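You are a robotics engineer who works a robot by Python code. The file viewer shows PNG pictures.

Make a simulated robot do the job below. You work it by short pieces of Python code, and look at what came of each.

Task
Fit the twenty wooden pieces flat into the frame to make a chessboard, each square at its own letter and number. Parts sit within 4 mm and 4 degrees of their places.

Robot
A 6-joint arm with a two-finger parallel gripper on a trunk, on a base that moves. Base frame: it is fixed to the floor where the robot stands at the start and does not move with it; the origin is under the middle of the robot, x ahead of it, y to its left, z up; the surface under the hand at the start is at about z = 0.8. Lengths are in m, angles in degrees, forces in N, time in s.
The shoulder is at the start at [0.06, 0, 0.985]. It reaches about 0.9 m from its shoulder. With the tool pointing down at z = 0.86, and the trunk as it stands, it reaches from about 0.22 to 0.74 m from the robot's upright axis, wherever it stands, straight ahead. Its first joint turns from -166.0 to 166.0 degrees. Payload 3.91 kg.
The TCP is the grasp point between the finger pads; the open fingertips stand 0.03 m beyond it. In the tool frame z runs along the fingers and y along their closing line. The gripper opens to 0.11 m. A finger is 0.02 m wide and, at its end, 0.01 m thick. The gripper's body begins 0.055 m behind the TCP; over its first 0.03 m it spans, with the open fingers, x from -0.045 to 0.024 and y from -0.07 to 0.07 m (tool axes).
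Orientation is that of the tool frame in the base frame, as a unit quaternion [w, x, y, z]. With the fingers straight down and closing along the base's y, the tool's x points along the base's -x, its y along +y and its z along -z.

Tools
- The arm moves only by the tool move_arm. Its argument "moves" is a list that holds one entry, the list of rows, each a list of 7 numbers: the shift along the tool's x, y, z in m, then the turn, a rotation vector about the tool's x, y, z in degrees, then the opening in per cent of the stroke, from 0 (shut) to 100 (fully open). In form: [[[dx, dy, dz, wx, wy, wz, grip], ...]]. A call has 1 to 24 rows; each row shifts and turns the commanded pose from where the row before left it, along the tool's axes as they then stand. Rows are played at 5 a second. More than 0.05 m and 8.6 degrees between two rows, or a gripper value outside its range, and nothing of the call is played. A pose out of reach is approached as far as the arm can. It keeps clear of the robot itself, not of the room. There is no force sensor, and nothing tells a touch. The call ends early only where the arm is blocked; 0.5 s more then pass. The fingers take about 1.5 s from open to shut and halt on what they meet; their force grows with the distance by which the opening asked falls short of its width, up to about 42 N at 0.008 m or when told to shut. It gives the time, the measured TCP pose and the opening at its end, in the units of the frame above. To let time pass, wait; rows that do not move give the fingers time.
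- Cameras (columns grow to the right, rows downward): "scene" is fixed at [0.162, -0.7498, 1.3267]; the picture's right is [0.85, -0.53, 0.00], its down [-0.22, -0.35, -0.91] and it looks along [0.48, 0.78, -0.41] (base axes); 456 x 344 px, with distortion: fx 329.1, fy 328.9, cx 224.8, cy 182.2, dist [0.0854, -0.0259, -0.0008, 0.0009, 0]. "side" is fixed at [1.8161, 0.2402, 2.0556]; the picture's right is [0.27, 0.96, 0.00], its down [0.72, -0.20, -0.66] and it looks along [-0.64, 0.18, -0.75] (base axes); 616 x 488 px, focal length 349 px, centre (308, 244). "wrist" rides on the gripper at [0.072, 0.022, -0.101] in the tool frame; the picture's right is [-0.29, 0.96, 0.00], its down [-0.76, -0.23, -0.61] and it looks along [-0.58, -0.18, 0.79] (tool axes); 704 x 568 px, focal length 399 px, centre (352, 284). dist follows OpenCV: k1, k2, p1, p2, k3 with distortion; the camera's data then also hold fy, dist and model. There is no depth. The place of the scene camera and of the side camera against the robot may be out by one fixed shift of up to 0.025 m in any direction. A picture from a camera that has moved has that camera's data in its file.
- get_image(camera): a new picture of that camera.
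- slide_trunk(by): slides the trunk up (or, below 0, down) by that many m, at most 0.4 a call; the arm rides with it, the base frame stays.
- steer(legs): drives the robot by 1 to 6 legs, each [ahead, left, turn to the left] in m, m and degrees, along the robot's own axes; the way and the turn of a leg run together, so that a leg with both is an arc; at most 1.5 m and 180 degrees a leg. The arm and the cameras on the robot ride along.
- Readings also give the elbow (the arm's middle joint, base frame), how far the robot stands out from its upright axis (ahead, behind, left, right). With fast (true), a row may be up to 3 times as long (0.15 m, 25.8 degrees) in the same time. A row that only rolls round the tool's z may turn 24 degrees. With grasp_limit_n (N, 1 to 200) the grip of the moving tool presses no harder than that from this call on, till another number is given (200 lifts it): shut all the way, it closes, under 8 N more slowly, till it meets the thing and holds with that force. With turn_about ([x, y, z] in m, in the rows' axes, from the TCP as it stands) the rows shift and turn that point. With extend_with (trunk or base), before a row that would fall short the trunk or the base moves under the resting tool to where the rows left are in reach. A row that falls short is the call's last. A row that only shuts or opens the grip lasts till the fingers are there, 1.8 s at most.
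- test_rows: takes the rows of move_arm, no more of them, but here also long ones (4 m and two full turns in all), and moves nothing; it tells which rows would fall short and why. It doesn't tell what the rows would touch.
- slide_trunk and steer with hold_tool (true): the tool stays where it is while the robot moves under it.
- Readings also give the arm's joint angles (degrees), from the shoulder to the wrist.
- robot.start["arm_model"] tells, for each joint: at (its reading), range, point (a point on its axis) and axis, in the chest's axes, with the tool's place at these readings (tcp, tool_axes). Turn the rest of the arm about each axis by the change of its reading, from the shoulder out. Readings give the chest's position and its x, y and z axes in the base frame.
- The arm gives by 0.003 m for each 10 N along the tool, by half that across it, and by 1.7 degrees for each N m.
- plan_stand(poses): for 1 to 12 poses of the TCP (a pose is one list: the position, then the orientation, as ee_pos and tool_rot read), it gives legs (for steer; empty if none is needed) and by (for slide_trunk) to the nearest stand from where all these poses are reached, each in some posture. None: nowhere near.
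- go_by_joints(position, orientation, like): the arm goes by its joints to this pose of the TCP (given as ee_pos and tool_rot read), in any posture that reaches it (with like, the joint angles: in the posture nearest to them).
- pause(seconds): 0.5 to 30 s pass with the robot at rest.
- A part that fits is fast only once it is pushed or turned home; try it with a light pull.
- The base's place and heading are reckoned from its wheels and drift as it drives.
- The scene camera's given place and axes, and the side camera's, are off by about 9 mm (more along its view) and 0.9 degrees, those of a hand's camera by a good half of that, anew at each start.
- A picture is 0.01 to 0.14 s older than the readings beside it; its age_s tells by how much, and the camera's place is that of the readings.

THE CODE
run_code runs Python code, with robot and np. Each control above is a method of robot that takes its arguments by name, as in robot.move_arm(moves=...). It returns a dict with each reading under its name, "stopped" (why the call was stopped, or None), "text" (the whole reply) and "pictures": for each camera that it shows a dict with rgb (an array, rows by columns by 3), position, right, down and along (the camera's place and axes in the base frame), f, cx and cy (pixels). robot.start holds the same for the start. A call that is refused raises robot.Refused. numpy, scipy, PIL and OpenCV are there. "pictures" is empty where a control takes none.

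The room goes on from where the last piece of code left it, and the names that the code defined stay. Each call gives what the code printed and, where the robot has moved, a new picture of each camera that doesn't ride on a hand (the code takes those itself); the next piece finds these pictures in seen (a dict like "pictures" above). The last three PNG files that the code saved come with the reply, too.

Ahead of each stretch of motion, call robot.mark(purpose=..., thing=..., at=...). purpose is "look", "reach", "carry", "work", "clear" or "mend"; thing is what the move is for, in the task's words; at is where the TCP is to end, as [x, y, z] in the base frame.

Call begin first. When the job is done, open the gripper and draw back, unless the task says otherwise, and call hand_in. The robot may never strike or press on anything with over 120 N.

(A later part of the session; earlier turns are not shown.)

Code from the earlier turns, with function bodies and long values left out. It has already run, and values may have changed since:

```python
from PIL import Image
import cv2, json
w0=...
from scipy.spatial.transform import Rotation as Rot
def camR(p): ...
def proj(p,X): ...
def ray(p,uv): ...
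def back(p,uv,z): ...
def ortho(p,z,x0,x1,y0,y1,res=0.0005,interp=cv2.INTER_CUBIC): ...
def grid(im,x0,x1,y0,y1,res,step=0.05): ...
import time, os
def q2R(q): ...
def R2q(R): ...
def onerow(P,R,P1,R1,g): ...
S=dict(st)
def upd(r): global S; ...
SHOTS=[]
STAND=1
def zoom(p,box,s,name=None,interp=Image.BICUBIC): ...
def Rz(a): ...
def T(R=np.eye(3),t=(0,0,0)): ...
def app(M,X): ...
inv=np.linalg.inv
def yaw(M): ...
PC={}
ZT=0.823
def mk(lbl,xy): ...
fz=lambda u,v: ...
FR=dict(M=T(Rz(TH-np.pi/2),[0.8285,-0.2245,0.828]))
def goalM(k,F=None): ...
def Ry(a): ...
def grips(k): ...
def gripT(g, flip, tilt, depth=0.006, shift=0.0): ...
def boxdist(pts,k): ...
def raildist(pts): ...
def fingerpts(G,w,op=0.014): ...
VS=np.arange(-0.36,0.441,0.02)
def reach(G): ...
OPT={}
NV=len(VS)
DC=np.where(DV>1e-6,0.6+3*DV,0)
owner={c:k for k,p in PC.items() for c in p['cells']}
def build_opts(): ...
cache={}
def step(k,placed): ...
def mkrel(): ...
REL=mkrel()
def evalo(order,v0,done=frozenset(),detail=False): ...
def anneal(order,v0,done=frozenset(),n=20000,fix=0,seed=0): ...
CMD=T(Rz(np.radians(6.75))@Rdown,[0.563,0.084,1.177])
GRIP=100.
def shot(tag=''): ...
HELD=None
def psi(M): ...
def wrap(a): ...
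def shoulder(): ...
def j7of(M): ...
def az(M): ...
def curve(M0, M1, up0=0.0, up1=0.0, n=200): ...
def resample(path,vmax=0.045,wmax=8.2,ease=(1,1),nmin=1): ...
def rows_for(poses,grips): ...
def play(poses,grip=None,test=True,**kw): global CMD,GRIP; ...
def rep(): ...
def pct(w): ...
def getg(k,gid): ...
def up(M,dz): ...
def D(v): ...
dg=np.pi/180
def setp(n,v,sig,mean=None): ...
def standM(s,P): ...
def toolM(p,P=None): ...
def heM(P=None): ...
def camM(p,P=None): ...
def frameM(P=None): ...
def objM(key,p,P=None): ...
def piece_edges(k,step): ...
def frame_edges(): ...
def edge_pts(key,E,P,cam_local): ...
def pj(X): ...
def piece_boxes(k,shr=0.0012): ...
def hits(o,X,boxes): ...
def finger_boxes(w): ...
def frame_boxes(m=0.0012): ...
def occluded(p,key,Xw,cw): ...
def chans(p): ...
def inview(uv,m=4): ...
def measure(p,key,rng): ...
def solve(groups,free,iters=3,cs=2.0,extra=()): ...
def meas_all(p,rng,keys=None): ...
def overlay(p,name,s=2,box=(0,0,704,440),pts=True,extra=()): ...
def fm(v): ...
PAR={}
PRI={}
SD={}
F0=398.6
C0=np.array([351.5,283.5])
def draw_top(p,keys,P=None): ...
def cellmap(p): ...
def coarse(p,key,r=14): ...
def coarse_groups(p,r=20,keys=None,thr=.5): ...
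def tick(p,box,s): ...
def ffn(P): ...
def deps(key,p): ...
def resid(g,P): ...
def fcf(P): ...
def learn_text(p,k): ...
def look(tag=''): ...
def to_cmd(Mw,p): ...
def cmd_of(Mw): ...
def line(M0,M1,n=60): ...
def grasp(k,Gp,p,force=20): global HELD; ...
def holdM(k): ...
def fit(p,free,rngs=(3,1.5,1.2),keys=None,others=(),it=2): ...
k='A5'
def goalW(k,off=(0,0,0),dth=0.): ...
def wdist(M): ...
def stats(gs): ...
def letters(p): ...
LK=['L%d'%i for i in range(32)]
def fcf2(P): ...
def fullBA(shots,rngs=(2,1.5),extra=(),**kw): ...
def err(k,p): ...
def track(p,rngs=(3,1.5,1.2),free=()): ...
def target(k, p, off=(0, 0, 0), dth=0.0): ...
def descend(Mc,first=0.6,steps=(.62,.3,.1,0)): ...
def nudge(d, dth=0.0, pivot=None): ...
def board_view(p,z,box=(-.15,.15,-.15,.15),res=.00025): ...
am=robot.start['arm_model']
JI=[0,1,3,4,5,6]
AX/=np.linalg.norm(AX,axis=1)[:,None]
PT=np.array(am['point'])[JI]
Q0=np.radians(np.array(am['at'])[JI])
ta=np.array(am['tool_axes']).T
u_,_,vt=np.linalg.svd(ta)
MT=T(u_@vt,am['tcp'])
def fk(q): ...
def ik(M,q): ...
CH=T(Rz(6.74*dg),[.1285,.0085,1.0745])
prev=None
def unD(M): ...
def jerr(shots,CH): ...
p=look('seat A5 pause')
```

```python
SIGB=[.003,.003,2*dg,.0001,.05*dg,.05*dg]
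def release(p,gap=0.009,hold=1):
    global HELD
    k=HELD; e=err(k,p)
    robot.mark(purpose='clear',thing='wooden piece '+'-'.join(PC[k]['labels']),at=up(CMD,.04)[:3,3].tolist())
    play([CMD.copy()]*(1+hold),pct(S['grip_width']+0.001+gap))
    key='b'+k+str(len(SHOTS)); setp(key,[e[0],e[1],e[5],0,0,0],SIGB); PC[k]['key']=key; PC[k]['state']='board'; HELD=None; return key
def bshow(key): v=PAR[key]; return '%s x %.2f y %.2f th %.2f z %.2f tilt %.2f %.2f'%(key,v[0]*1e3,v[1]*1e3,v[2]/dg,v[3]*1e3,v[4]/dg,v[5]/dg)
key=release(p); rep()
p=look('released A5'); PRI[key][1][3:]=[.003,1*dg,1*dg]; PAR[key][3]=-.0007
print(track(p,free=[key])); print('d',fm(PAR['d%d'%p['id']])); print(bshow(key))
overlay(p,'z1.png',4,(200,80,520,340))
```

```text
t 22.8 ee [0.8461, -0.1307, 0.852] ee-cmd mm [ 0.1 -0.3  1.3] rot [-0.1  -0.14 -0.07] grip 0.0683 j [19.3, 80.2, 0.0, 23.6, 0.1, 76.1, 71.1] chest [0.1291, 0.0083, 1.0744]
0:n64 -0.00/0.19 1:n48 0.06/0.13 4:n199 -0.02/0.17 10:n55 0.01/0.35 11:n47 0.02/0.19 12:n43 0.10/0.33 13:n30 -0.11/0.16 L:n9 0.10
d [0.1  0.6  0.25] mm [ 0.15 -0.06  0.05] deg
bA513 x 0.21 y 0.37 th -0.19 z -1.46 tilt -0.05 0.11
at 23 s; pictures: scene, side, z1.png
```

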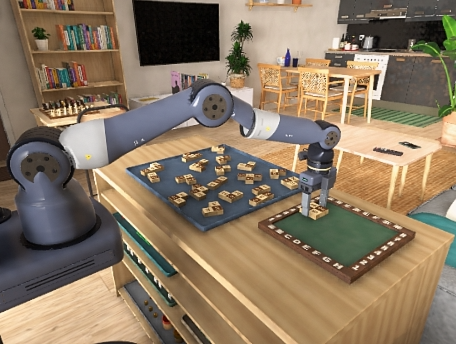

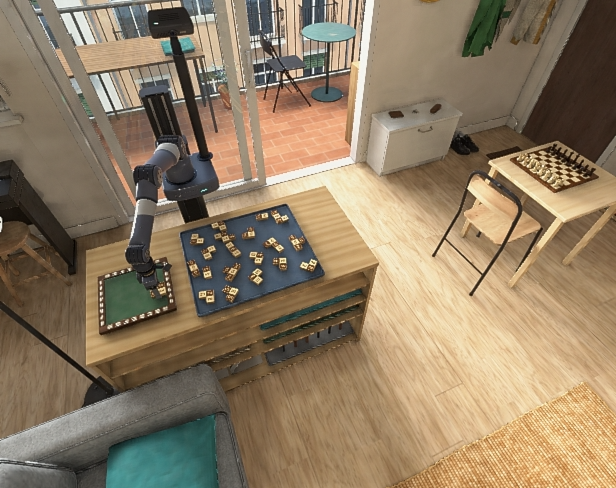

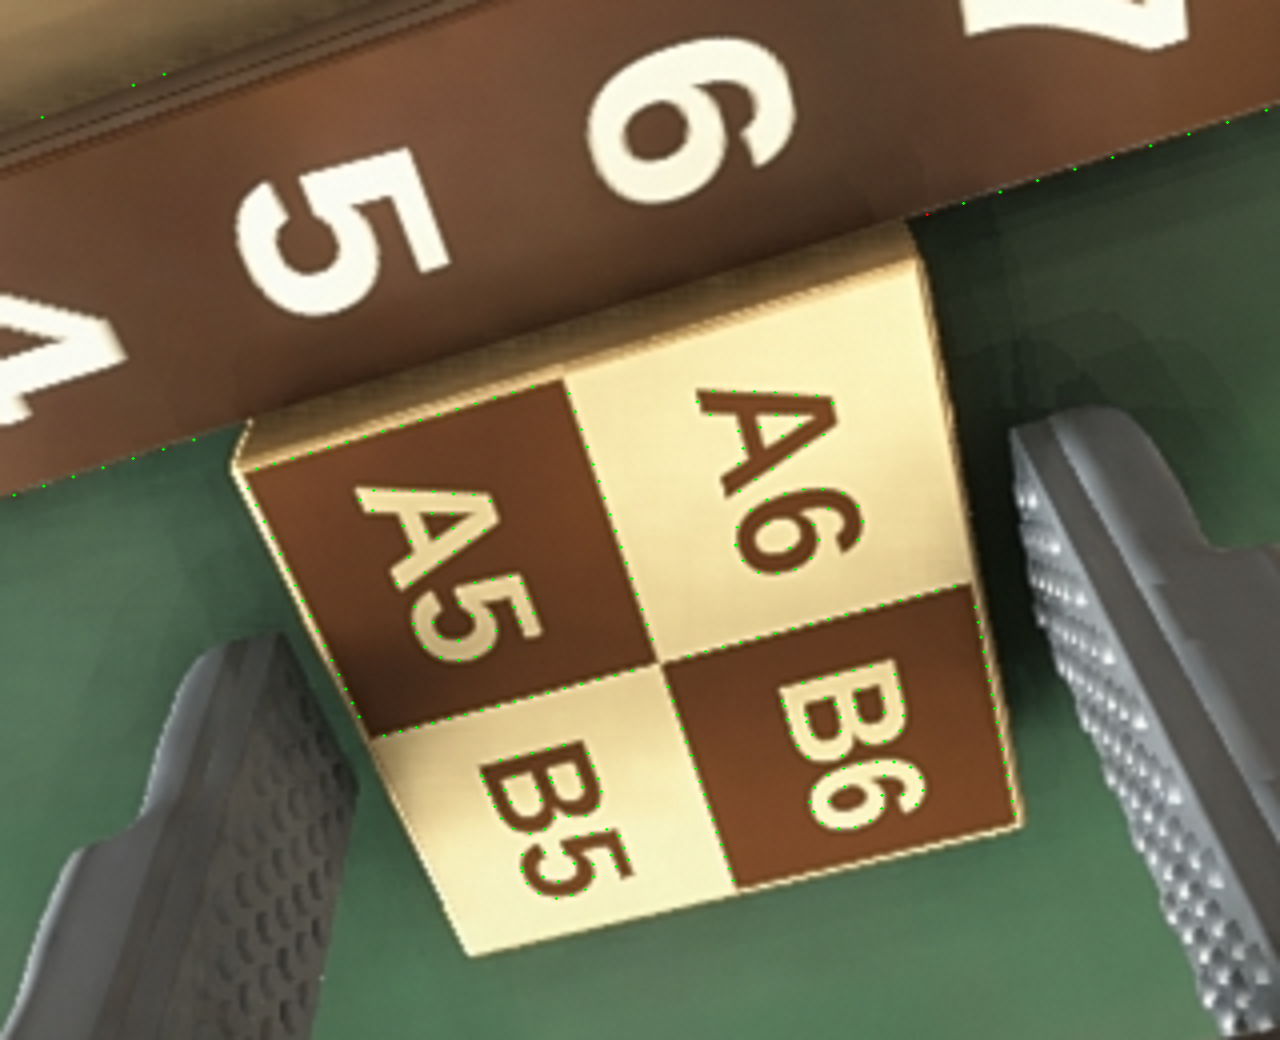

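```python
PAR['fr'][3]-=.00146; PAR['fg'][2]+=.00146; PAR[key][3:]=0; PRI[key][1][3:]=SIGB[3:]
PAR['fg'][:2]=.1202
gs=fullBA([q for q in SHOTS if q['id'] not in(10,11)],(1.5,1.5)); print(bshow(key))
for q in SHOTS:
    g=[g for g in q['g'] if g['key']=='fr']
    if not g: continue
    g=g[0]; r=resid(g,PAR); E=g['E']
    print(q['id'],[(nm,int(kd),int(m.sum()),round(float(np.median(r[m])),2),round(float(np.median(E[m,5])),2)) for nm,d in dict(W=(-1,0),E=(1,0),S=(0,-1),N=(0,1)).items() for kd in(10,11,12,13) for m in [(E[:,2]==d[0])&(E[:,3]==d[1])&(E[:,4]==kd)] if m.sum()>3])
print((np.array([PAR[l] for l in LK])*1e3).round(1).tolist())
```

```text
0:n1327 0.00/0.14 1:n1346 0.01/0.15 2:n1028 -0.00/0.15 3:n1278 -0.01/0.22 4:n1393 0.01/0.13 10:n588 0.03/0.30 11:n374 -0.02/0.52 12:n358 0.02/0.22 13:n515 0.00/0.20 L:n79 0.10
he [-6.11 -1.66 -3.24] mm [-0.18  0.36  0.22] deg [0.17 0.19 0.43] mm [0.05 0.06 0.05] deg
zt [0.82265624] geo [30.    1.16  0.52 15.17  0.    0.54] bias [-0.   -0.26 -0.1   0.4   0.02  0.    0.    0.    0.    0.   -0.09  0.56 -0.28  0.46]
frame [ 0.8268 -0.223  -1.4543  0.8283] 6.673714444665123 [119.95 119.88  -7.92  25.53  18.67   0.  ] [0.15 0.14 0.16 0.08 0.37 0.  ]
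bA513 x -0.04 y 0.01 th -0.15 z -0.00 tilt 0.00 0.00
0 [('W', 10, 23, -0.09, 0.53), ('W', 13, 31, 0.14, 0.44), ('S', 10, 35, 0.08, 0.83), ('S', 13, 28, -0.24, 0.73)]
1 [('W', 10, 56, -0.08, 0.43), ('W', 13, 63, 0.2, 0.36), ('E', 11, 4, -0.41, -0.94), ('S', 10, 38, 0.12, 0.67), ('S', 13, 29, -0.16, 0.59)]
2 [('W', 10, 78, -0.23, 0.51), ('W', 13, 78, 0.1, 0.43), ('E', 11, 49, -0.5, -1.01), ('E', 12, 56, 0.02, -1.08), ('S', 10, 78, 0.21, 0.4), ('S', 13, 78, -0.19, 0.33), ('N', 11, 31, 0.91, -0.91), ('N', 12, 33, -0.71, -0.98)]
3 [('W', 10, 17, -0.3, 0.87), ('W', 13, 61, 0.11, 0.76), ('N', 11, 4, 0.7, -1.07), ('N', 12, 6, -0.23, -1.17)]
7 [('W', 10, 32, -0.06, 0.62), ('W', 13, 19, 0.09, 0.48), ('E', 11, 6, -0.39, -1.55), ('E', 12, 4, 0.17, -1.7), ('S', 11, 76, -0.05, -0.27), ('S', 12, 78, -0.06, -0.38), ('N', 11, 21, 0.14, -0.67)]
8 [('W', 10, 77, 0.05, 0.3), ('W', 13, 38, -0.08, 0.12), ('S', 11, 27, -1.08, -1.01), ('S', 12, 34, 0.35, -1.21), ('N', 11, 28, 0.2, -0.44), ('N', 12, 22, -0.1, -0.61)]
9 [('W', 10, 52, 0.09, 0.33), ('W', 13, 30, -0.06, 0.13), ('S', 11, 26, 0.56, -1.17), ('S', 12, 23, -0.03, -1.42), ('N', 11, 23, -0.1, -0.52), ('N', 12, 20, 0.1, -0.73)]
10 [('W', 10, 55, 0.38, 0.34), ('W', 13, 28, 0.02, 0.13), ('S', 11, 30, -1.69, -1.19), ('S', 12, 21, 0.25, -1.44), ('N', 11, 22, 0.05, -0.52), ('N', 12, 23, 0.64, -0.73)]
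11 [('W', 10, 55, 0.31, 0.34), ('W', 13, 26, 0.01, 0.13), ('S', 11, 29, -1.73, -1.21), ('S', 12, 21, 0.27, -1.46), ('N', 11, 22, 0.02, -0.52), ('N', 12, 20, 0.68, -0.73)]
12 [('W', 10, 51, 0.16, 0.34), ('W', 13, 30, -0.08, 0.14), ('S', 11, 21, 0.31, -1.2), ('S', 12, 21, 0.06, -1.45), ('N', 11, 22, -0.15, -0.52), ('N', 12, 20, 0.13, -0.73)]
13 [('W', 10, 51, 0.08, 0.35), ('W', 13, 30, -0.05, 0.14), ('S', 11, 15, 0.42, -1.2), ('S', 12, 21, 0.1, -1.45), ('N', 11, 21, -0.15, -0.51), ('N', 12, 20, 0.18, -0.73)]
[[0.2, -0.5], [-0.2, -0.1], [-0.5, -0.2], [-0.5, 0.2], [-1.2, 0.2], [-1.5, 1.5], [-0.6, -0.0], [-0.3, 0.4], [0.2, -0.6], [-0.1, -0.0], [-0.8, 0.0], [0.0, 0.0], [0.0, 0.0], [0.0, 0.0], [0.0, 0.0], [0.0, 0.0], [0.2, -0.8], [0.3, -0.6], [0.6, -0.0], [1.0, -0.3], [0.2, 0.1], [-0.1, -0.1], [0.5, 1.9], [0.1, -0.0], [-0.5, -0.8], [-0.2, -0.2], [-0.2, -0.2], [0.0, 0.0], [-0.6, -0.1], [0.0, 0.0], [0.0, 0.0], [0.0, 0.0]]
at 23 s; pictures: none, as the robot has not moved
```

```python
def bk(p,uv,z):
    C=camM(p); uv=np.array(uv,float).reshape(-1,2); d=np.c_[(uv-C0)/F0,np.ones(len(uv))]@C[:3,:3].T; return C[:3,3]+d*((z-C[2,3])/d[:,2])[:,None]
TH=PAR['fr'][2]+np.pi/2; U=np.array([np.cos(TH),np.sin(TH)]); V=np.array([-np.sin(TH),np.cos(TH)])
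uv_=lambda X:np.c_[X[:,:2]@U,X[:,:2]@V].round(4).tolist()
print('top edge',uv_(bk(w0,np.array([[0,785],[700,447],[1500,85]])/3-.5,.8017)))
print('panel foot',uv_(bk(w0,np.array([[595,323]])/3-.5,0)),'panel top',uv_(bk(w0,np.array([[190,675]])/3-.5,.72)))
for z in(.03,.06): print('low shelf',z,uv_(bk(w0,np.array([[605,337],[955,158],[1255,3]])/3-.5,z)))
print('base',np.array(S['robot x, y, heading'][:2])@U,np.array(S['chest position'][:2])@U)
def top_view(p,z,box,res=.0005):
    us=np.arange(box[1],box[0],-res); vs=np.arange(box[3],box[2],-res); Vv,Uu=np.meshgrid(vs,us)
    Xc=app(inv(camM(p)),np.c_[Uu.ravel()[:,None]*U+Vv.ravel()[:,None]*V,np.full(Uu.size,z)]); bad=Xc[:,2]<.02; Xc[bad,2]=1; uv=pj(Xc); uv[bad]=-99
    uv=uv.astype(np.float32).reshape(Uu.shape+(2,)); return grid(cv2.remap(p['rgb'],uv[...,0],uv[...,1],cv2.INTER_CUBIC),*box,res,.02)
bx=(.70,1.02,-.13,.03)
Image.fromarray(np.hstack([top_view(SHOTS[i],.8135,bx,.0003) for i in (2,3,7)])).save('z1.png')
bx=(.48,1.02,.25,.5)
Image.fromarray(np.hstack([top_view(SHOTS[i],.8135,bx,.0005) for i in (3,4,5)])).save('z2.png')
for kk in PC: print(kk,(PAR['t'+kk][:2]@U).round(3),(PAR['t'+kk][:2]@V).round(3),(SD['t'+kk][:2]*1e3).round(1),end=' | ')
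```

```text
top edge [[0.4465, -0.4787], [0.444, -0.1556], [0.4477, 0.1013]]
panel foot [[0.4649, -0.5015]] panel top [[0.4553, -0.4512]]
low shelf 0.03 [[0.476, -0.4879], [0.4755, -0.1303], [0.4741, 0.1352]]
low shelf 0.06 [[0.4732, -0.4752], [0.4727, -0.1269], [0.4714, 0.1317]]
base 0.1265250003629045 0.12918981267044086
A1 0.55 0.099 [0.3 0.3] | G1 0.599 -0.025 [0.3 0.3] | B7 0.632 0.105 [0.3 0.3] | E7 0.698 0.011 [0.3 0.3] | C1 0.763 -0.068 [0.3 0.3] | A3 0.809 -0.019 [0.3 0.3] | B2 0.933 -0.042 [0.4 0.4] | C3 0.955 0.05 [0.5 0.4] | B4 0.847 0.083 [0.3 0.3] | H5 0.726 0.122 [0.3 0.3] | F3 0.655 0.219 [0.3 0.3] | D7 0.916 0.174 [0.4 0.3] | A7 0.77 0.304 [0.4 0.3] | A5 0.64 0.302 [0.4 0.3] | F1 0.813 0.211 [0.4 0.3] | G5 0.886 0.299 [0.8 0.8] | F6 0.948 0.421 [20. 20.] | G8 0.797 0.411 [0.5 0.3] | D5 0.605 0.389 [0.4 0.3] | H2 0.567 0.312 [0.4 0.3] |
at 23 s; pictures: z1.png, z2.png
```

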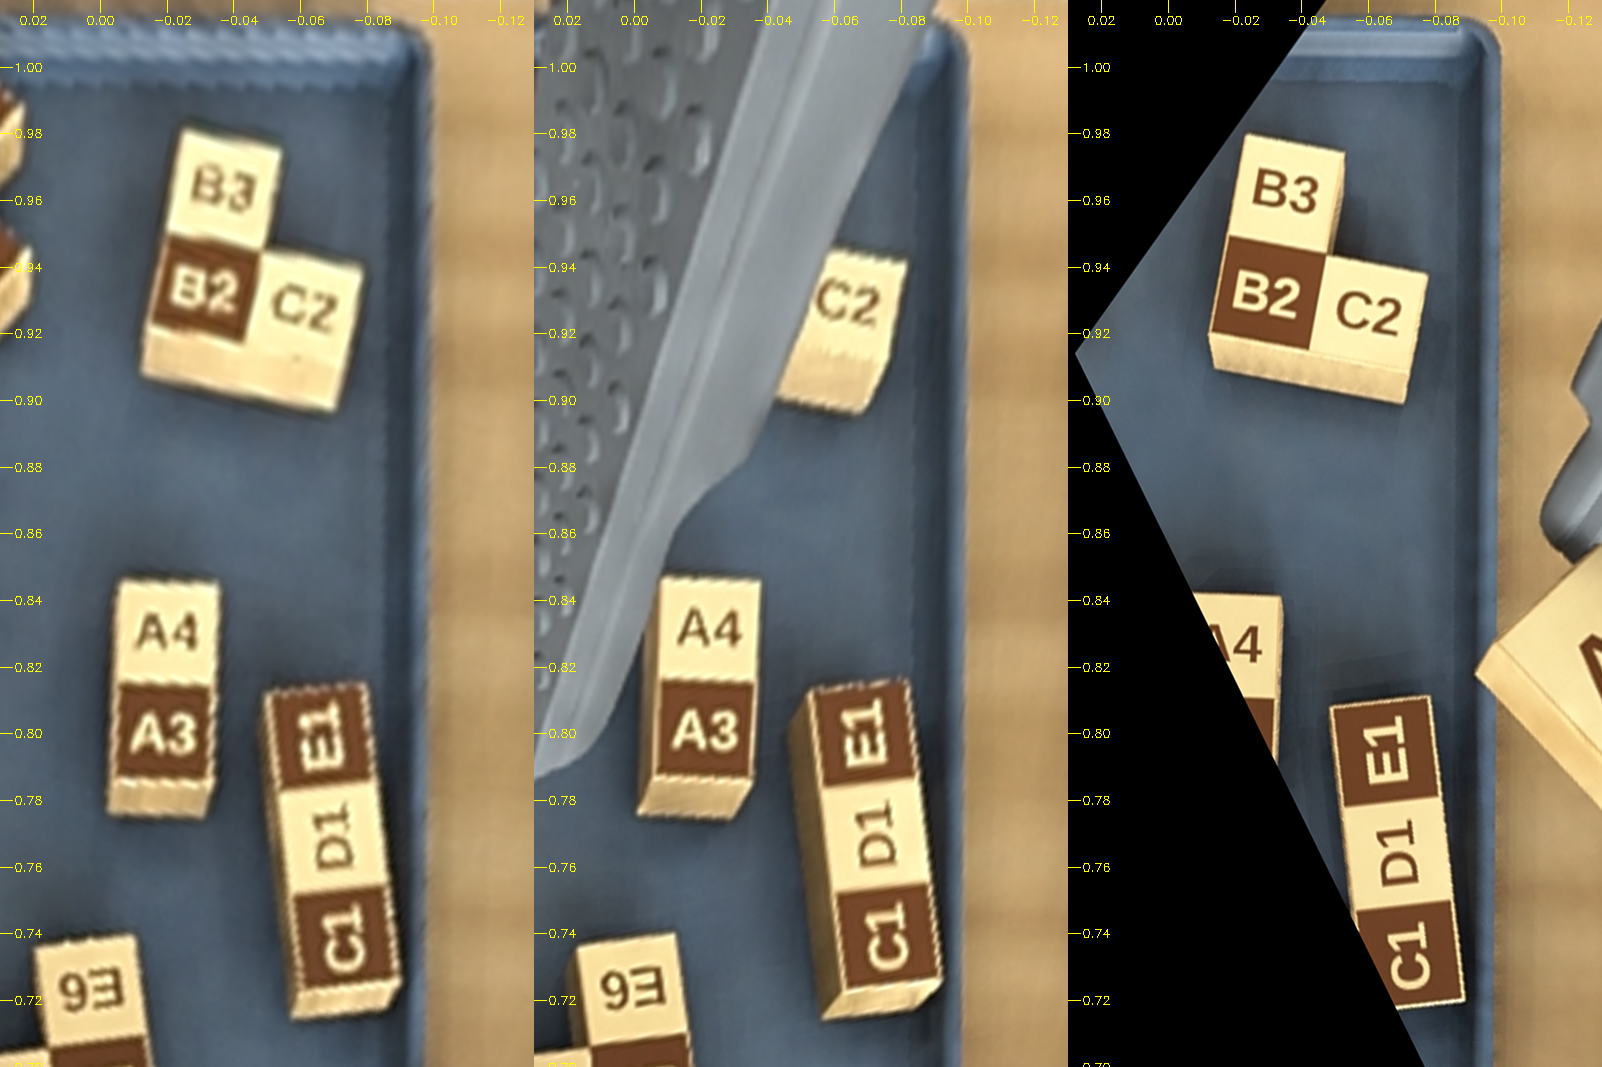

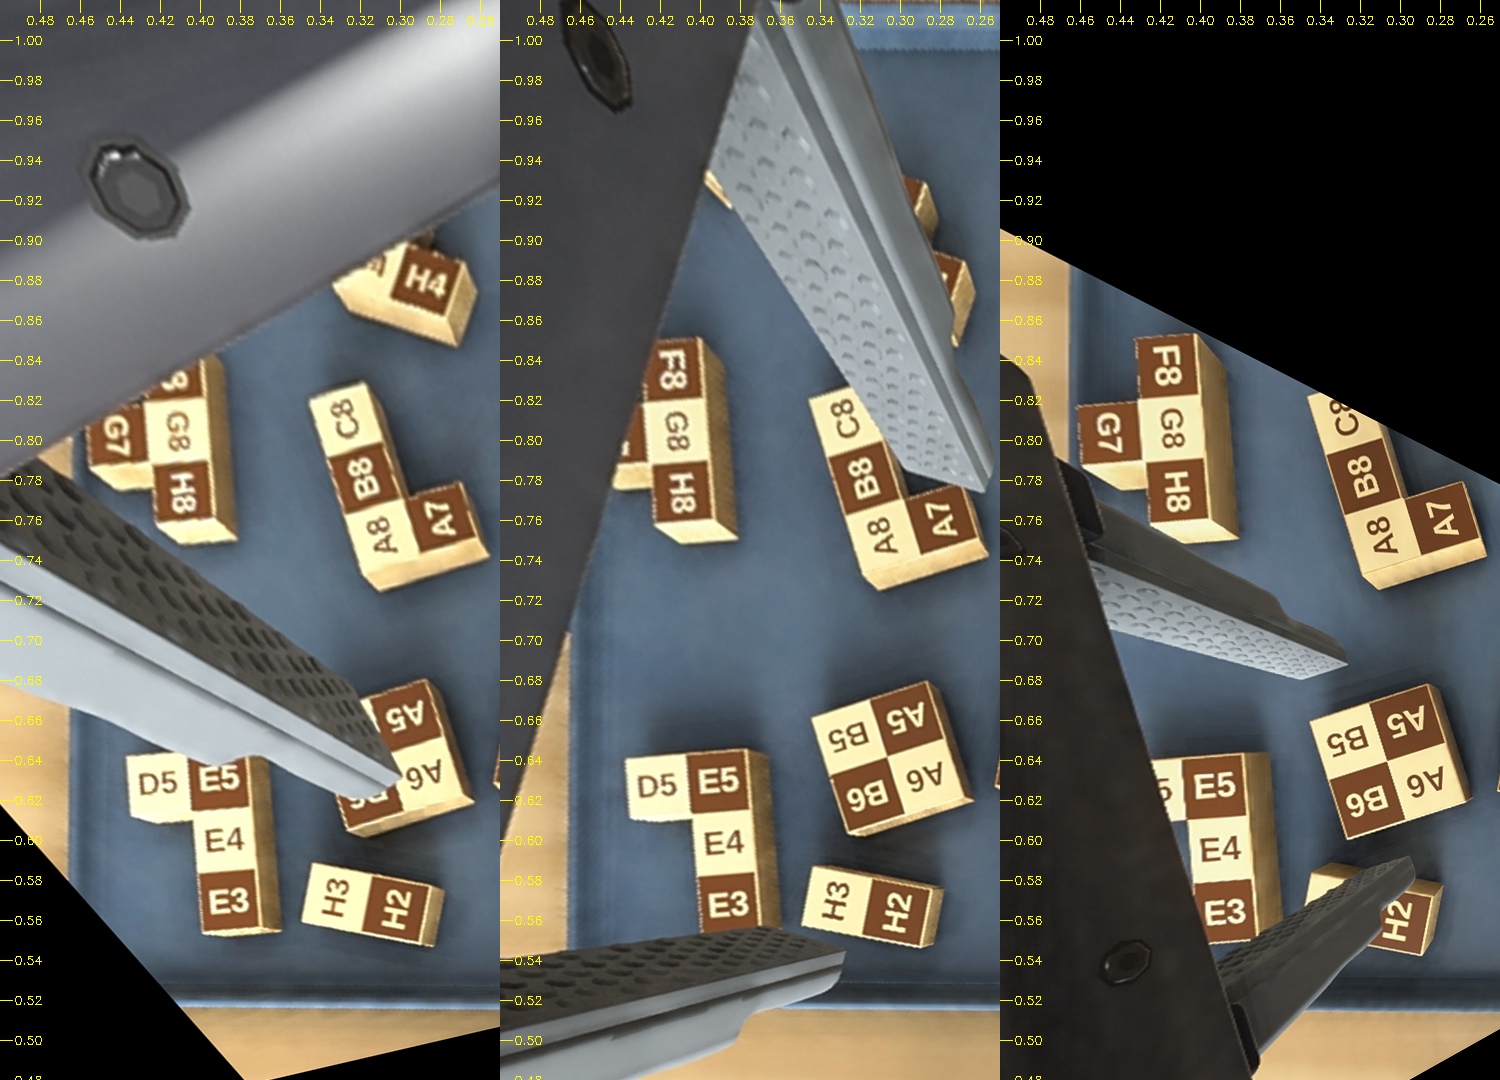

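```python
uvp=lambda u,v:u*U+v*V
tray_in=np.array([uvp(.526,-.091),uvp(1.003,-.091),uvp(1.003,.456),uvp(.526,.456)])
def sync():
    global ZT
    ZT=PAR['zt'][0]; FR['M']=frameM()
    for kk,q in PC.items():
        if q['state']=='tray': q['M']=objM(q['key'],None)
def slack(k,placed):
    # nominal gap on the W,E,S,N sides: None free, 'r' rim, 'p' piece
    out=[]
    for d in[(-1,0),(1,0),(0,-1),(0,1)]:
        s=None
        for c in PC[k]['cells']:
            n=(c[0]+d[0],c[1]+d[1])
            if n not in owner: s='r'
            elif owner[n] in placed and owner[n]!=k and s!='r': s='p'
        out.append(s)
    return out
def tight(k,placed):
    s=slack(k,placed); c=0
    for a,b in(s[:2],s[2:]):
        if a and b: c+=2.2 if 'r' in(a,b) else .7
    return c
ADJ={k:frozenset(owner[(c[0]+d[0],c[1]+d[1])] for c in PC[k]['cells'] for d in[(-1,0),(1,0),(0,-1),(0,1)] if (c[0]+d[0],c[1]+d[1]) in owner)-{k} for k in PC}
def make_opts(show=False):
    global OPT,REL,cache
    sync(); OPT={}
    for k,p in PC.items():
        if p['state']!='tray': continue
        OPT[k]=[]
        for g in grips(k):
            G=p['M']@gripT(g,0,0); fp=fingerpts(G,g['w'],0.011)
            g['block']={j for j in PC if j!=k and PC[j]['state']=='tray' and boxdist(fp,j)<0.002}; g['rail']=raildist(fp)
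            if g['rail']<0.001: continue
            for flip in(0,1):
                for tilt in (0,4,8,12,16,20,-4,-8,-12,-16,-20):
                    Gp=gripT(g,flip,tilt); a,ja=reach(p['M']@Gp); b,jb=reach(goalM(k)@Gp)
                    if a.any() and b.any(): OPT[k].append(dict(g=g,flip=flip,tilt=tilt,pick=a,place=b,ja=ja,jb=jb))
        if not OPT[k]: print('no option',k)
        if show and (k in show):
            for o in OPT[k]: print(k,o['g']['id'],o['flip'],o['tilt'],'pick %.2f..%.2f'%(VS[o['pick']].min(),VS[o['pick']].max()),'place %.2f..%.2f'%(VS[o['place']].min(),VS[o['place']].max()),o['g']['block'] or '',round(o['g']['rail'],3))
    build_opts(); REL={k:ADJ[k].union(*[o['g']['block'] for o in OPT[k]]) for k in OPT}; cache={}
def step(k,placed):
    rel=REL[k]&placed; key=(k,rel)
    if key not in cache:
        best=np.full((NV,NV),1e3); arg=np.zeros((NV,NV),int); tc=tight(k,rel)
        for i,o in enumerate(OPT[k]):
            if not o['g']['block']<=rel: continue
            n=len(o['nbp']&rel)
            C=o['C']+((1.5+0.25*abs(o['tilt'])) if n else 0)+tc*(1+abs(o['tilt'])/30)+(0.15*abs(o['tilt']) if o['rim'] else 0); m=C<best; best[m]=C[m]; arg[m]=i
        X=DC[:,:,None]+best[None]; cache[key]=(X.min(1),X.argmin(1),arg)
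    return cache[key]
UB=0.155; LMAX=0.684
make_opts(show=['D7','F6','C3','B2'])
```

```text
B2 EW@3 0 -20 pick -0.18..-0.14 place -0.06..0.26  0.023
B2 EW@3 1 16 pick -0.12..0.08 place -0.36..0.24  0.023
B2 EW@3 1 20 pick -0.18..0.14 place -0.36..0.26  0.023
C3 EW@3 0 16 pick 0.04..0.14 place -0.06..0.04  0.019
C3 EW@3 0 20 pick -0.02..0.24 place -0.06..0.00  0.019
C3 EW@3 1 -16 pick 0.04..0.14 place -0.36..0.04  0.019
C3 EW@3 1 -20 pick -0.02..0.24 place -0.36..0.00  0.019
C3 NS@3 0 16 pick -0.10..0.08 place -0.36..0.20  0.037
C3 NS@3 0 20 pick -0.16..0.12 place -0.36..0.22  0.037
C3 NS@3 1 -16 pick -0.10..0.08 place -0.36..0.20  0.037
C3 NS@3 1 -20 pick -0.16..0.12 place -0.36..0.22  0.037
D7 NS@4 0 -16 pick 0.14..0.30 place -0.36..-0.24  0.032
D7 NS@4 0 -20 pick 0.10..0.36 place -0.36..-0.26  0.032
D7 NS@4 1 16 pick 0.14..0.30 place -0.36..-0.24  0.032
D7 NS@4 1 20 pick 0.10..0.36 place -0.36..-0.26  0.032
F6 EW@6 0 -20 pick 0.40..0.44 place -0.16..0.02  0.005
F6 EW@6 1 20 pick 0.40..0.44 place -0.36..0.02  0.005
F6 NS@7 0 -16 pick 0.30..0.42 place -0.36..-0.20  0.026
F6 NS@7 0 -20 pick 0.22..0.44 place -0.36..-0.20  0.026
F6 NS@7 1 16 pick 0.30..0.42 place -0.36..-0.20  0.026
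F6 NS@7 1 20 pick 0.22..0.44 place -0.36..-0.20  0.026
at 23 s; pictures: none, as the robot has not moved
```

```python
def replan(v0,n=25000,seeds=4,start=None,show=1):
    done=frozenset(k for k in PC if PC[k]['state']!='tray'); left=[k for k in (start or PC) if k not in done]
    res=sorted(anneal(left,v0,done,n=n,seed=s) for s in range(seeds)); print([round(float(r[0]),2) for r in res])
    for b in res[:show]:
        pl=set(done)
        for l in evalo(b[1],v0,done,detail=True): print(*l,slack(l[0],pl)); pl.add(l[0])
        print()
    return res[0][1]
t0=time.time(); ORDER=replan(0.0,show=2,seeds=5); print(time.time()-t0)
```

```text
[63.94, 63.99, 64.04, 64.04, 64.04]
A1 EW@2 30 1 0 0.08 0.08 1 -30   ['r', None, 'r', None]
G8 EW@7 30 1 0 0.08 -0.2 116 -16   [None, 'r', None, 'r']
C1 EW@1 90 1 0 -0.2 -0.2 -83 -12 DROP  ['p', None, 'r', None]
F6 EW@6 60 1 20 0.4 -0.1 50 -26   [None, None, None, 'p']
H5 EW@5 30 0 0 -0.1 -0.1 6 151   ['p', 'r', None, 'p']
A7 EW@7 30 1 0 -0.1 -0.1 -72 -9   ['r', None, 'p', 'r']
A3 EW@3.5 30 1 0 -0.1 -0.1 10 -11   ['r', None, 'p', 'p']
G5 EW@4 60 1 0 0.12 -0.04 33 -33   ['p', 'r', None, 'p']
H2 EW@2.5 30 1 0 -0.04 -0.04 -34 -36   [None, 'r', None, 'p']
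G1 NS@7 60 0 0 -0.04 -0.04 -70 54   [None, 'r', 'r', 'p']
F1 NS@6 60 0 0 -0.04 -0.04 -38 56   ['p', 'p', 'r', None]
F3 NS@6 60 1 0 -0.04 -0.04 40 -120 DROP  [None, 'p', 'p', 'p']
D5 NS@4 30 1 0 -0.04 -0.04 -46 -113   [None, 'p', 'p', None]
C3 NS@3 30 0 16 -0.04 -0.04 -45 72   [None, 'p', 'p', None]
B2 EW@3 30 1 16 -0.04 -0.04 11 -23 DROP  ['p', 'p', 'p', 'p']
B4 NS@3 60 1 0 -0.04 -0.04 54 -111 DROP  ['p', 'p', 'p', 'p']
D7 NS@4 60 1 16 0.14 -0.24 66 -100   ['p', 'p', None, 'r']
B7 NS@3 60 0 0 -0.24 -0.24 -50 87 DROP  ['p', 'p', 'p', 'p']
E7 NS@5 60 0 0 -0.24 -0.24 -71 81 DROP  ['p', 'p', 'p', 'p']

G8 EW@7 30 1 0 0.08 -0.2 116 -16   [None, 'r', None, 'r']
F6 EW@6 60 1 20 0.4 -0.1 50 -26   [None, None, None, 'p']
A1 EW@2 30 1 0 -0.1 -0.1 27 -12   ['r', None, 'r', None]
H5 EW@5 30 0 0 -0.1 -0.1 6 151   ['p', 'r', None, 'p']
C1 EW@1 90 1 0 -0.1 0.12 -93 -41 DROP  ['p', None, 'r', None]
G5 EW@4 60 1 0 0.12 -0.04 33 -33   ['p', 'r', None, 'p']
A7 EW@7 30 1 0 -0.04 -0.04 -76 -14   ['r', None, 'p', 'r']
H2 EW@2.5 30 1 0 -0.04 -0.04 -34 -36   [None, 'r', None, 'p']
G1 NS@7 60 0 0 -0.04 -0.04 -70 54   [None, 'r', 'r', 'p']
F1 NS@6 60 0 0 -0.04 -0.04 -38 56   ['p', 'p', 'r', None]
A3 EW@3.5 30 1 0 -0.04 -0.04 4 -17   ['r', None, 'p', 'p']
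F3 NS@6 60 1 0 -0.04 -0.04 40 -120 DROP  [None, 'p', 'p', 'p']
D5 NS@4 30 1 0 -0.04 -0.04 -46 -113   [None, 'p', 'p', None]
C3 NS@3 30 0 16 -0.04 -0.04 -45 72   [None, 'p', 'p', None]
B4 NS@3 60 1 0 -0.04 -0.04 54 -111 DROP  ['p', 'p', 'p', 'p']
B2 EW@3 30 1 16 -0.04 -0.04 11 -23 DROP  ['p', 'p', 'p', 'p']
D7 NS@4 60 1 16 0.14 -0.24 66 -100   ['p', 'p', None, 'r']
E7 NS@5 60 0 0 -0.24 -0.24 -71 81 DROP  ['p', 'p', 'p', 'p']
B7 NS@3 60 0 0 -0.24 -0.24 -50 87 DROP  ['p', 'p', 'p', 'p']

48.080631494522095
at 23 s; pictures: none, as the robot has not moved
```

```python
def tight(k,placed):
    s=slack(k,placed); c=0
    for a,b in(s[:2],s[2:]):
        if a and b: c+=1.1 if 'r' in(a,b) else .7
    return c
def step(k,placed):
    rel=REL[k]&placed; key=(k,rel)
    if key not in cache:
        best=np.full((NV,NV),1e3); arg=np.zeros((NV,NV),int); tc=tight(k,rel); atrim='r' in slack(k,rel)
        for i,o in enumerate(OPT[k]):
            if not o['g']['block']<=rel: continue
            n=len(o['nbp']&rel)
            C=o['C']+((1.5+0.5*abs(o['tilt'])+1.0*atrim) if n else 0)+tc*(1+abs(o['tilt'])/20)+(0.15*abs(o['tilt']) if o['rim'] else 0)+(1. if o['g']['rail']<.006 else 0); m=C<best; best[m]=C[m]; arg[m]=i
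        X=DC[:,:,None]+best[None]; cache[key]=(X.min(1),X.argmin(1),arg)
    return cache[key]
cache={}
ORDER=replan(0.0,show=2,seeds=5)
```

```text
[65.03, 65.03, 65.13, 65.13, 65.13]
C1 EW@1 90 1 0 0.0 0.0 -103 -32   [None, None, 'r', None]
A1 EW@2 30 1 0 0.0 0.0 14 -22   ['r', 'p', 'r', None]
B2 EW@3 30 1 16 0.0 0.0 8 -27   ['p', None, 'p', None]
C3 NS@3 30 0 16 0.0 0.0 -48 68 DROP  ['p', None, 'p', None]
F1 NS@6 60 0 0 0.0 0.0 -41 53   ['p', None, 'r', None]
D5 EW@4 30 1 0 0.0 0.0 40 -30   ['p', None, 'p', None]
G8 EW@7 30 1 0 0.08 -0.2 116 -16   [None, 'r', None, 'r']
A3 EW@4 30 1 0 -0.2 -0.2 18 -1   ['r', 'p', 'p', 'p']
F6 EW@6 60 1 20 0.4 -0.1 50 -26   ['p', None, None, 'p']
B4 NS@3 60 1 0 -0.1 -0.1 59 -106 DROP  ['p', 'p', 'p', 'p']
H5 EW@5 30 0 0 -0.1 -0.1 6 151   ['p', 'r', None, 'p']
A7 EW@7 30 1 0 -0.1 -0.1 -72 -9   ['r', None, 'p', 'r']
G5 EW@4 60 1 0 0.12 -0.04 33 -33   ['p', 'r', None, 'p']
D7 NS@4 60 1 16 0.14 -0.24 66 -100   ['p', 'p', None, 'r']
H2 EW@2.5 30 1 0 -0.24 -0.24 -21 -19   [None, 'r', None, 'p']
G1 NS@7 60 0 0 -0.24 -0.24 -42 72   ['p', 'r', 'r', 'p']
F3 NS@6 60 1 0 -0.24 -0.24 56 -102 DROP  ['p', 'p', 'p', 'p']
B7 NS@3 60 0 0 -0.24 -0.24 -50 87 DROP  ['p', 'p', 'p', 'p']
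E7 NS@5 60 0 0 -0.24 -0.24 -71 81 DROP  ['p', 'p', 'p', 'p']

C1 EW@1 90 1 0 0.0 0.0 -103 -32   [None, None, 'r', None]
A1 EW@2 30 1 0 0.0 0.0 14 -22   ['r', 'p', 'r', None]
B2 EW@3 30 1 16 0.0 0.0 8 -27   ['p', None, 'p', None]
C3 NS@3 30 0 16 0.0 0.0 -48 68 DROP  ['p', None, 'p', None]
F1 NS@6 60 0 0 0.0 0.0 -41 53   ['p', None, 'r', None]
D5 EW@4 30 1 0 0.0 0.0 40 -30   ['p', None, 'p', None]
G8 EW@7 30 1 0 0.08 -0.2 116 -16   [None, 'r', None, 'r']
A3 EW@4 30 1 0 -0.2 -0.2 18 -1   ['r', 'p', 'p', 'p']
F6 EW@6 60 1 20 0.4 -0.1 50 -26   ['p', None, None, 'p']
H5 EW@5 30 0 0 -0.1 -0.1 6 151   ['p', 'r', None, 'p']
A7 EW@7 30 1 0 -0.1 -0.1 -72 -9   ['r', None, 'p', 'r']
B4 NS@3 60 1 0 -0.1 -0.1 59 -106 DROP  ['p', 'p', 'p', 'p']
G5 EW@4 60 1 0 0.12 -0.04 33 -33   ['p', 'r', None, 'p']
D7 NS@4 60 1 16 0.14 -0.24 66 -100   ['p', 'p', None, 'r']
B7 NS@3 60 0 0 -0.24 -0.24 -50 87 DROP  ['p', 'p', 'p', 'p']
H2 EW@2.5 30 1 0 -0.24 -0.24 -21 -19   [None, 'r', None, 'p']
G1 NS@7 60 0 0 -0.24 -0.24 -42 72   ['p', 'r', 'r', 'p']
F3 NS@6 60 1 0 -0.24 -0.24 56 -102 DROP  ['p', 'p', 'p', 'p']
E7 NS@5 60 0 0 -0.24 -0.24 -71 81 DROP  ['p', 'p', 'p', 'p']
at 23 s; pictures: none, as the robot has not moved
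```

```python
src3=r'''
def nm(k): return 'wooden piece '+'-'.join(PC[k]['labels'])
def settle(n=2): return [None]*n
def travel(Hc,lift,grip=None,up0=.10,up1=.10,hold=1,cut=None):
    M0=up(CMD,lift) if lift else CMD.copy()
    path=(line(CMD,M0,12)[:-1] if lift else [])+curve(M0,Hc,up0,up1)
    if lift:
        first=[up(CMD,lift*.35),M0]; poses=first+resample(curve(M0,Hc,up0,up1),ease=(1,1))
    else: poses=resample(path)
    poses=poses+[poses[-1]]*hold
    gs=[GRIP if (grip is None or i<(3 if lift else 0)) else grip for i in range(len(poses))]
    low=min(app(M,[0,0,.03])[2] for M in poses[2:]); print('rows',len(poses),'max wrist %.3f'%max(wdist(M) for M in poses),'lowest tip %.3f'%low,'j7 %d'%np.degrees(j7of(Hc)))
    return poses,gs
def approach(k,gid,flip,tilt,depth,op=.013,lift=.014,shift=0.,hov=.028,go=True):
    global CUR
    sync(); g=getg(k,gid); Gp=gripT(g,flip,tilt,depth,shift); Gw=objM('t'+k,None)@Gp
    fp=fingerpts(Gw,g['w'],op); print('finger room: rail %.4f'%raildist(fp),'pieces',sorted((round(float(boxdist(fp,j)),4),j) for j in PC if j!=k and PC[j]['state']=='tray')[:2])
    Hc=cmd_of(up(Gw,hov)); CUR=dict(k=k,g=g,Gp=Gp,op=op)
    print('place wrist %.3f'%wdist(cmd_of(goalW(k)@Gp)),'pick wrist %.3f'%wdist(cmd_of(Gw)))
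    poses,gs=travel(Hc,lift,pct(g['w']+op))
    if not go: return poses,gs
    robot.mark(purpose='reach',thing=nm(k),at=cmd_of(Gw)[:3,3].tolist())
    play(poses,gs); rep(); return hover_fit(k)
def hover_fit(k):
    p=look('hover '+k); d='d%d'%p['id']; st_='st%d'%STAND; tks=[x for x in p['keys'] if x[0]=='t']
    own=['t'+k] if SD['t'+k][0]>.0006 else []
    ex=coarse_groups(p,16,tks); solve([],[d]+own,4,extra=ex)
    print(fit(p,[d]+own,(3,1.5),tks)); before=PAR['t'+k].copy()
    print(fit(p,[d,'t'+k],(1.5,1.2),tks)); print('text',learn_text(p,k),'d',fm(PAR[d]),'piece moved',((PAR['t'+k]-before)*[1e3,1e3,1/dg]).round(2))
    fit(p,[d,'t'+k],(1.2,)); return p
def after_grasp():
    k=HELD; p=look('gripped '+k); key=PC[k]['key']; PAR['d%d'%p['id']]=PAR['d%d'%(p['id']-1)].copy()
    print(track(p,(4,2,1.2))); print('grip',S['grip_width'],'hold',fm(PAR[key]),'d',fm(PAR['d%d'%p['id']])); return p
def placed(): return {j for j in PC if PC[j]['state']=='board'}
def carry(off,z=.021,lift=.02,hold=2,go=True):
    k=HELD; Hc=cmd_of(goalW(k,(off[0],off[1],z))@inv(holdM(k)))
    poses,gs=travel(Hc,lift,None,up0=.07,up1=.09,hold=hold)
    if not go: return poses,gs
    robot.mark(purpose='carry',thing=nm(k),at=cmd_of(goalW(k)@inv(holdM(k)))[:3,3].tolist())
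    play(poses,gs); rep(); return see('over '+k,(4,2,1.2))
def see(tag,rngs=(2.5,1.2),free=()):
    p=look(tag); p['near']=True; d='d%d'%p['id']
    if SHOTS[-2]['stand']==p['stand'] and np.linalg.norm(SHOTS[-2]['cmd'][:3,3]-CMD[:3,3])<.05: PAR[d]=PAR['d%d'%(p['id']-1)].copy()
    s=track(p,rngs,free); print(s)
    if HELD: print('  ERR',fm(err(HELD,p)),'| d',fm(PAR[d]),'| hold',fm(PAR[PC[HELD]['key']]))
    else: print('  d',fm(PAR[d]))
    return p
def gaps(k,M,rim=True):
    # smallest gap (mm) between piece k at board-frame pose M and each neighbour, side by side
    out={}; a=PAR['geo'][0]; gb=.0005; q=PC[k]; cs=set(q['cells'])
    for c in cs:
        for d,n_ in zip([(-1,0),(1,0),(0,-1),(0,1)],'WESN'):
            n=(c[0]+d[0],c[1]+d[1])
            if n in cs or (n in owner and PC[owner[n]]['state']!='board'): continue
            d_=np.array(d); tg=np.array([-d[1],d[0]]); x=(np.array(c)+.5)*a-q['cen']
            X=app(M,np.array([[*(x+d_*(a/2-gb)+s*tg*(a/2-gb)),-.015] for s in(-1,1)]))
            if n in owner:
                j=owner[n]; Mj=inv(frameM())@objM(PC[j]['key'],None); Y=app(inv(Mj),X)[:,:2]+PC[j]['cen']
                gp=(((np.array(n)+.5)*a-d_*(a/2-gb)-Y)@d_).min(); kk=n_+':'+j
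            else: gp=(PAR['fg'][0]-X[:,:2]@d_).min(); kk=n_+':rim'
            out[kk]=round(min(out.get(kk,99),float(gp*1e3)),2)
    return dict(sorted(out.items()))
def hgaps(p): return gaps(HELD,inv(frameM())@objM(PC[HELD]['key'],p))
'''
exec(src3)
p=approach('C1','EW@1',1,0,0.0065,op=0.011)
overlay(p,'z1.png')
```

```text
finger room: rail 0.0051 pieces [(0.0158, 'A3'), (0.0495, 'E7')]
place wrist 0.585 pick wrist 0.581
rows 28 max wrist 0.676 lowest tip 0.844 j7 -102
t 29.1 ee [0.7645, 0.0202, 0.8749] ee-cmd mm [-1.6 -1.1  0.7] rot [-0.09  0.07  0.11] grip 0.1015 j [6.2, 60.9, 0.0, 59.9, -0.1, 59.1, -102.7] chest [0.1289, 0.0087, 1.0744]
0:n90 -0.05/0.09 1:n137 0.02/0.13 2:n59 -0.04/0.11 3:n139 0.08/0.20
0:n90 -0.04/0.09 1:n137 0.02/0.14 2:n59 -0.04/0.11 3:n139 0.07/0.18
text 135 d [-0.48  0.78 -0.27] mm [ 0.06  0.04 -0.12] deg piece moved [ 0.02  0.02 -0.02]
at 29 s; pictures: scene, side, z1.png
```

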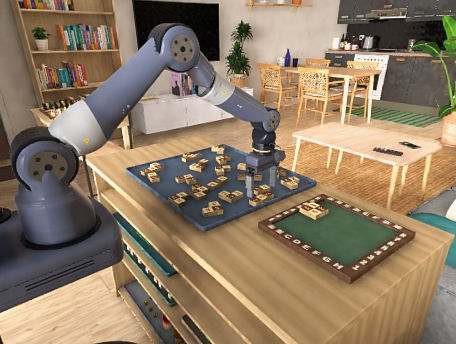

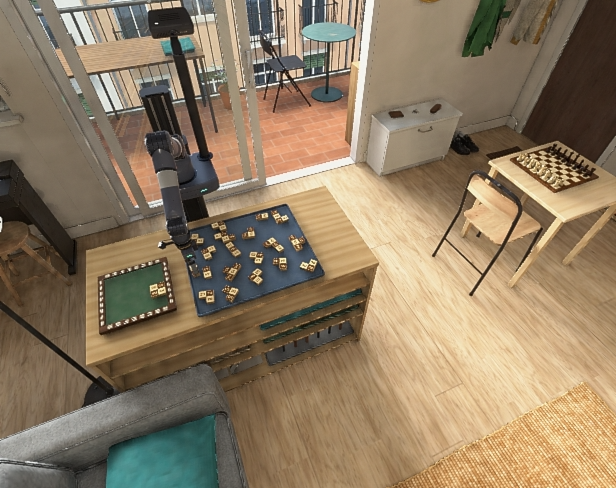

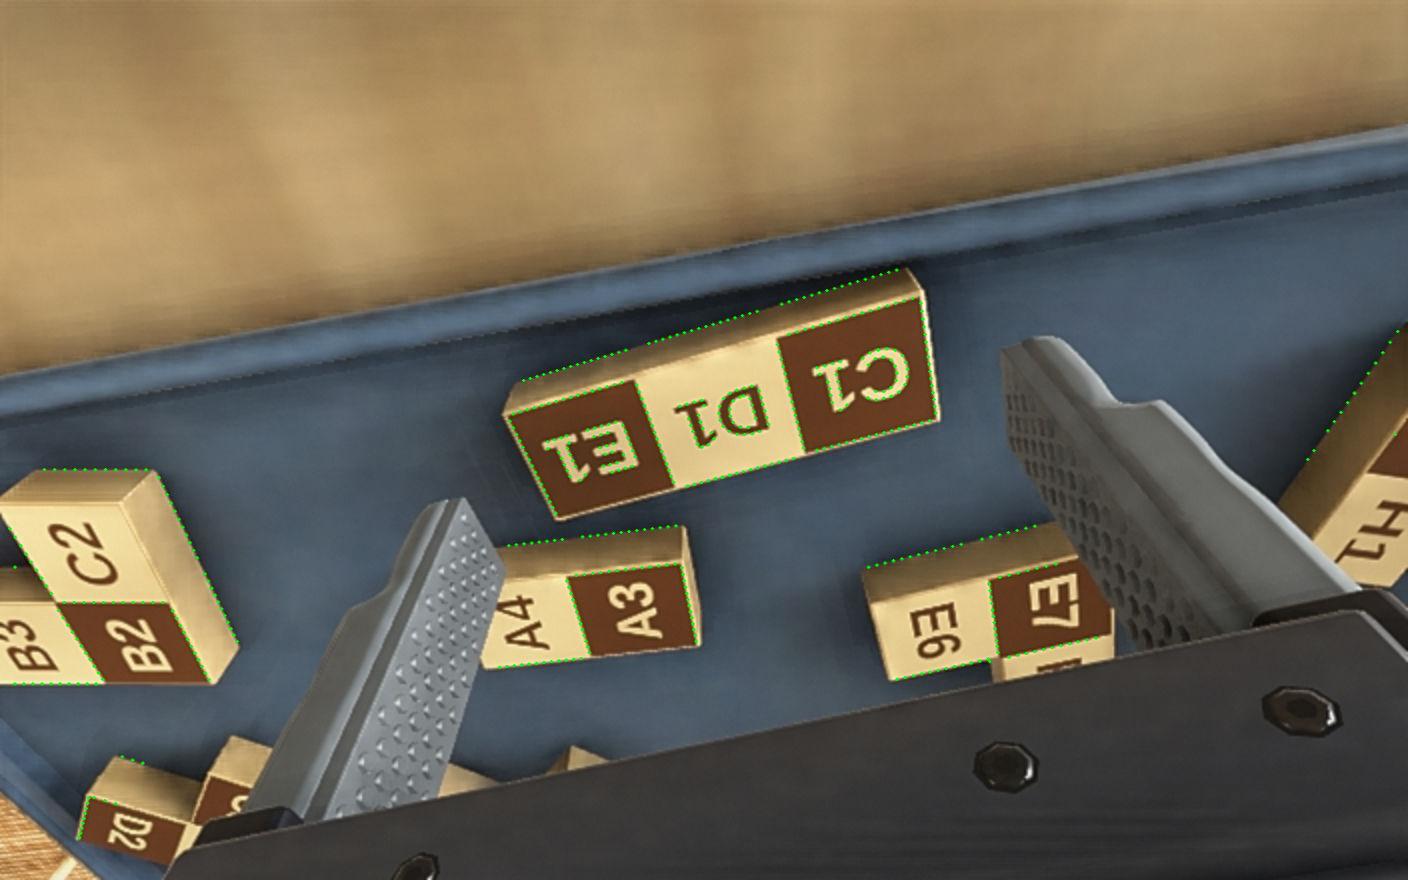

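```python
k='C1'; grasp(k,CUR['Gp'],p); p=after_grasp()
assert abs(S['grip_width']-CUR['g']['w']+.002)<.003
p=carry((0,0.002),z=.018)
overlay(p,'z1.png')
```

```text
correction in tool axes [ 0.45 -0.77 28.27] mm [-0.06 -0.04  0.13] deg
0:n64 -0.05/0.08 1:n79 -0.02/0.08 2:n28 -0.00/0.07 3:n79 -0.01/0.25 4:n135 -0.00/0.15
grip 0.0885 hold [-0.02  0.27 -0.25] mm [ 0.05 -0.07  0.11] deg d [-0.63  0.38 -0.49] mm [-0.05  0.06 -0.09] deg
rows 18 max wrist 0.587 lowest tip 0.840 j7 -30
t 35.4 ee [0.7221, -0.2223, 0.8701] ee-cmd mm [-0.4 -2.1  0.1] rot [0.16 0.07 0.09] grip 0.0884 j [30.7, 62.3, 0.0, 57.8, 0.2, 59.9, -30.7] chest [0.1283, 0.0072, 1.0745]
0:n32 0.05/0.08 1:n35 -0.05/0.10 4:n135 0.07/0.21 10:n73 -0.00/0.50 11:n38 -0.33/0.50 12:n34 0.28/0.41 13:n40 -0.68/1.00 L:n11 0.32
  ERR [ 0.31  2.3  17.74] mm [0.33 0.04 0.17] deg | d [-0.27 -0.35  0.35] mm [-0.06 -0.21 -0.18] deg | hold [-0.03  0.21 -0.15] mm [ 0.17 -0.09  0.1 ] deg
at 35 s; pictures: scene, side, z1.png
```

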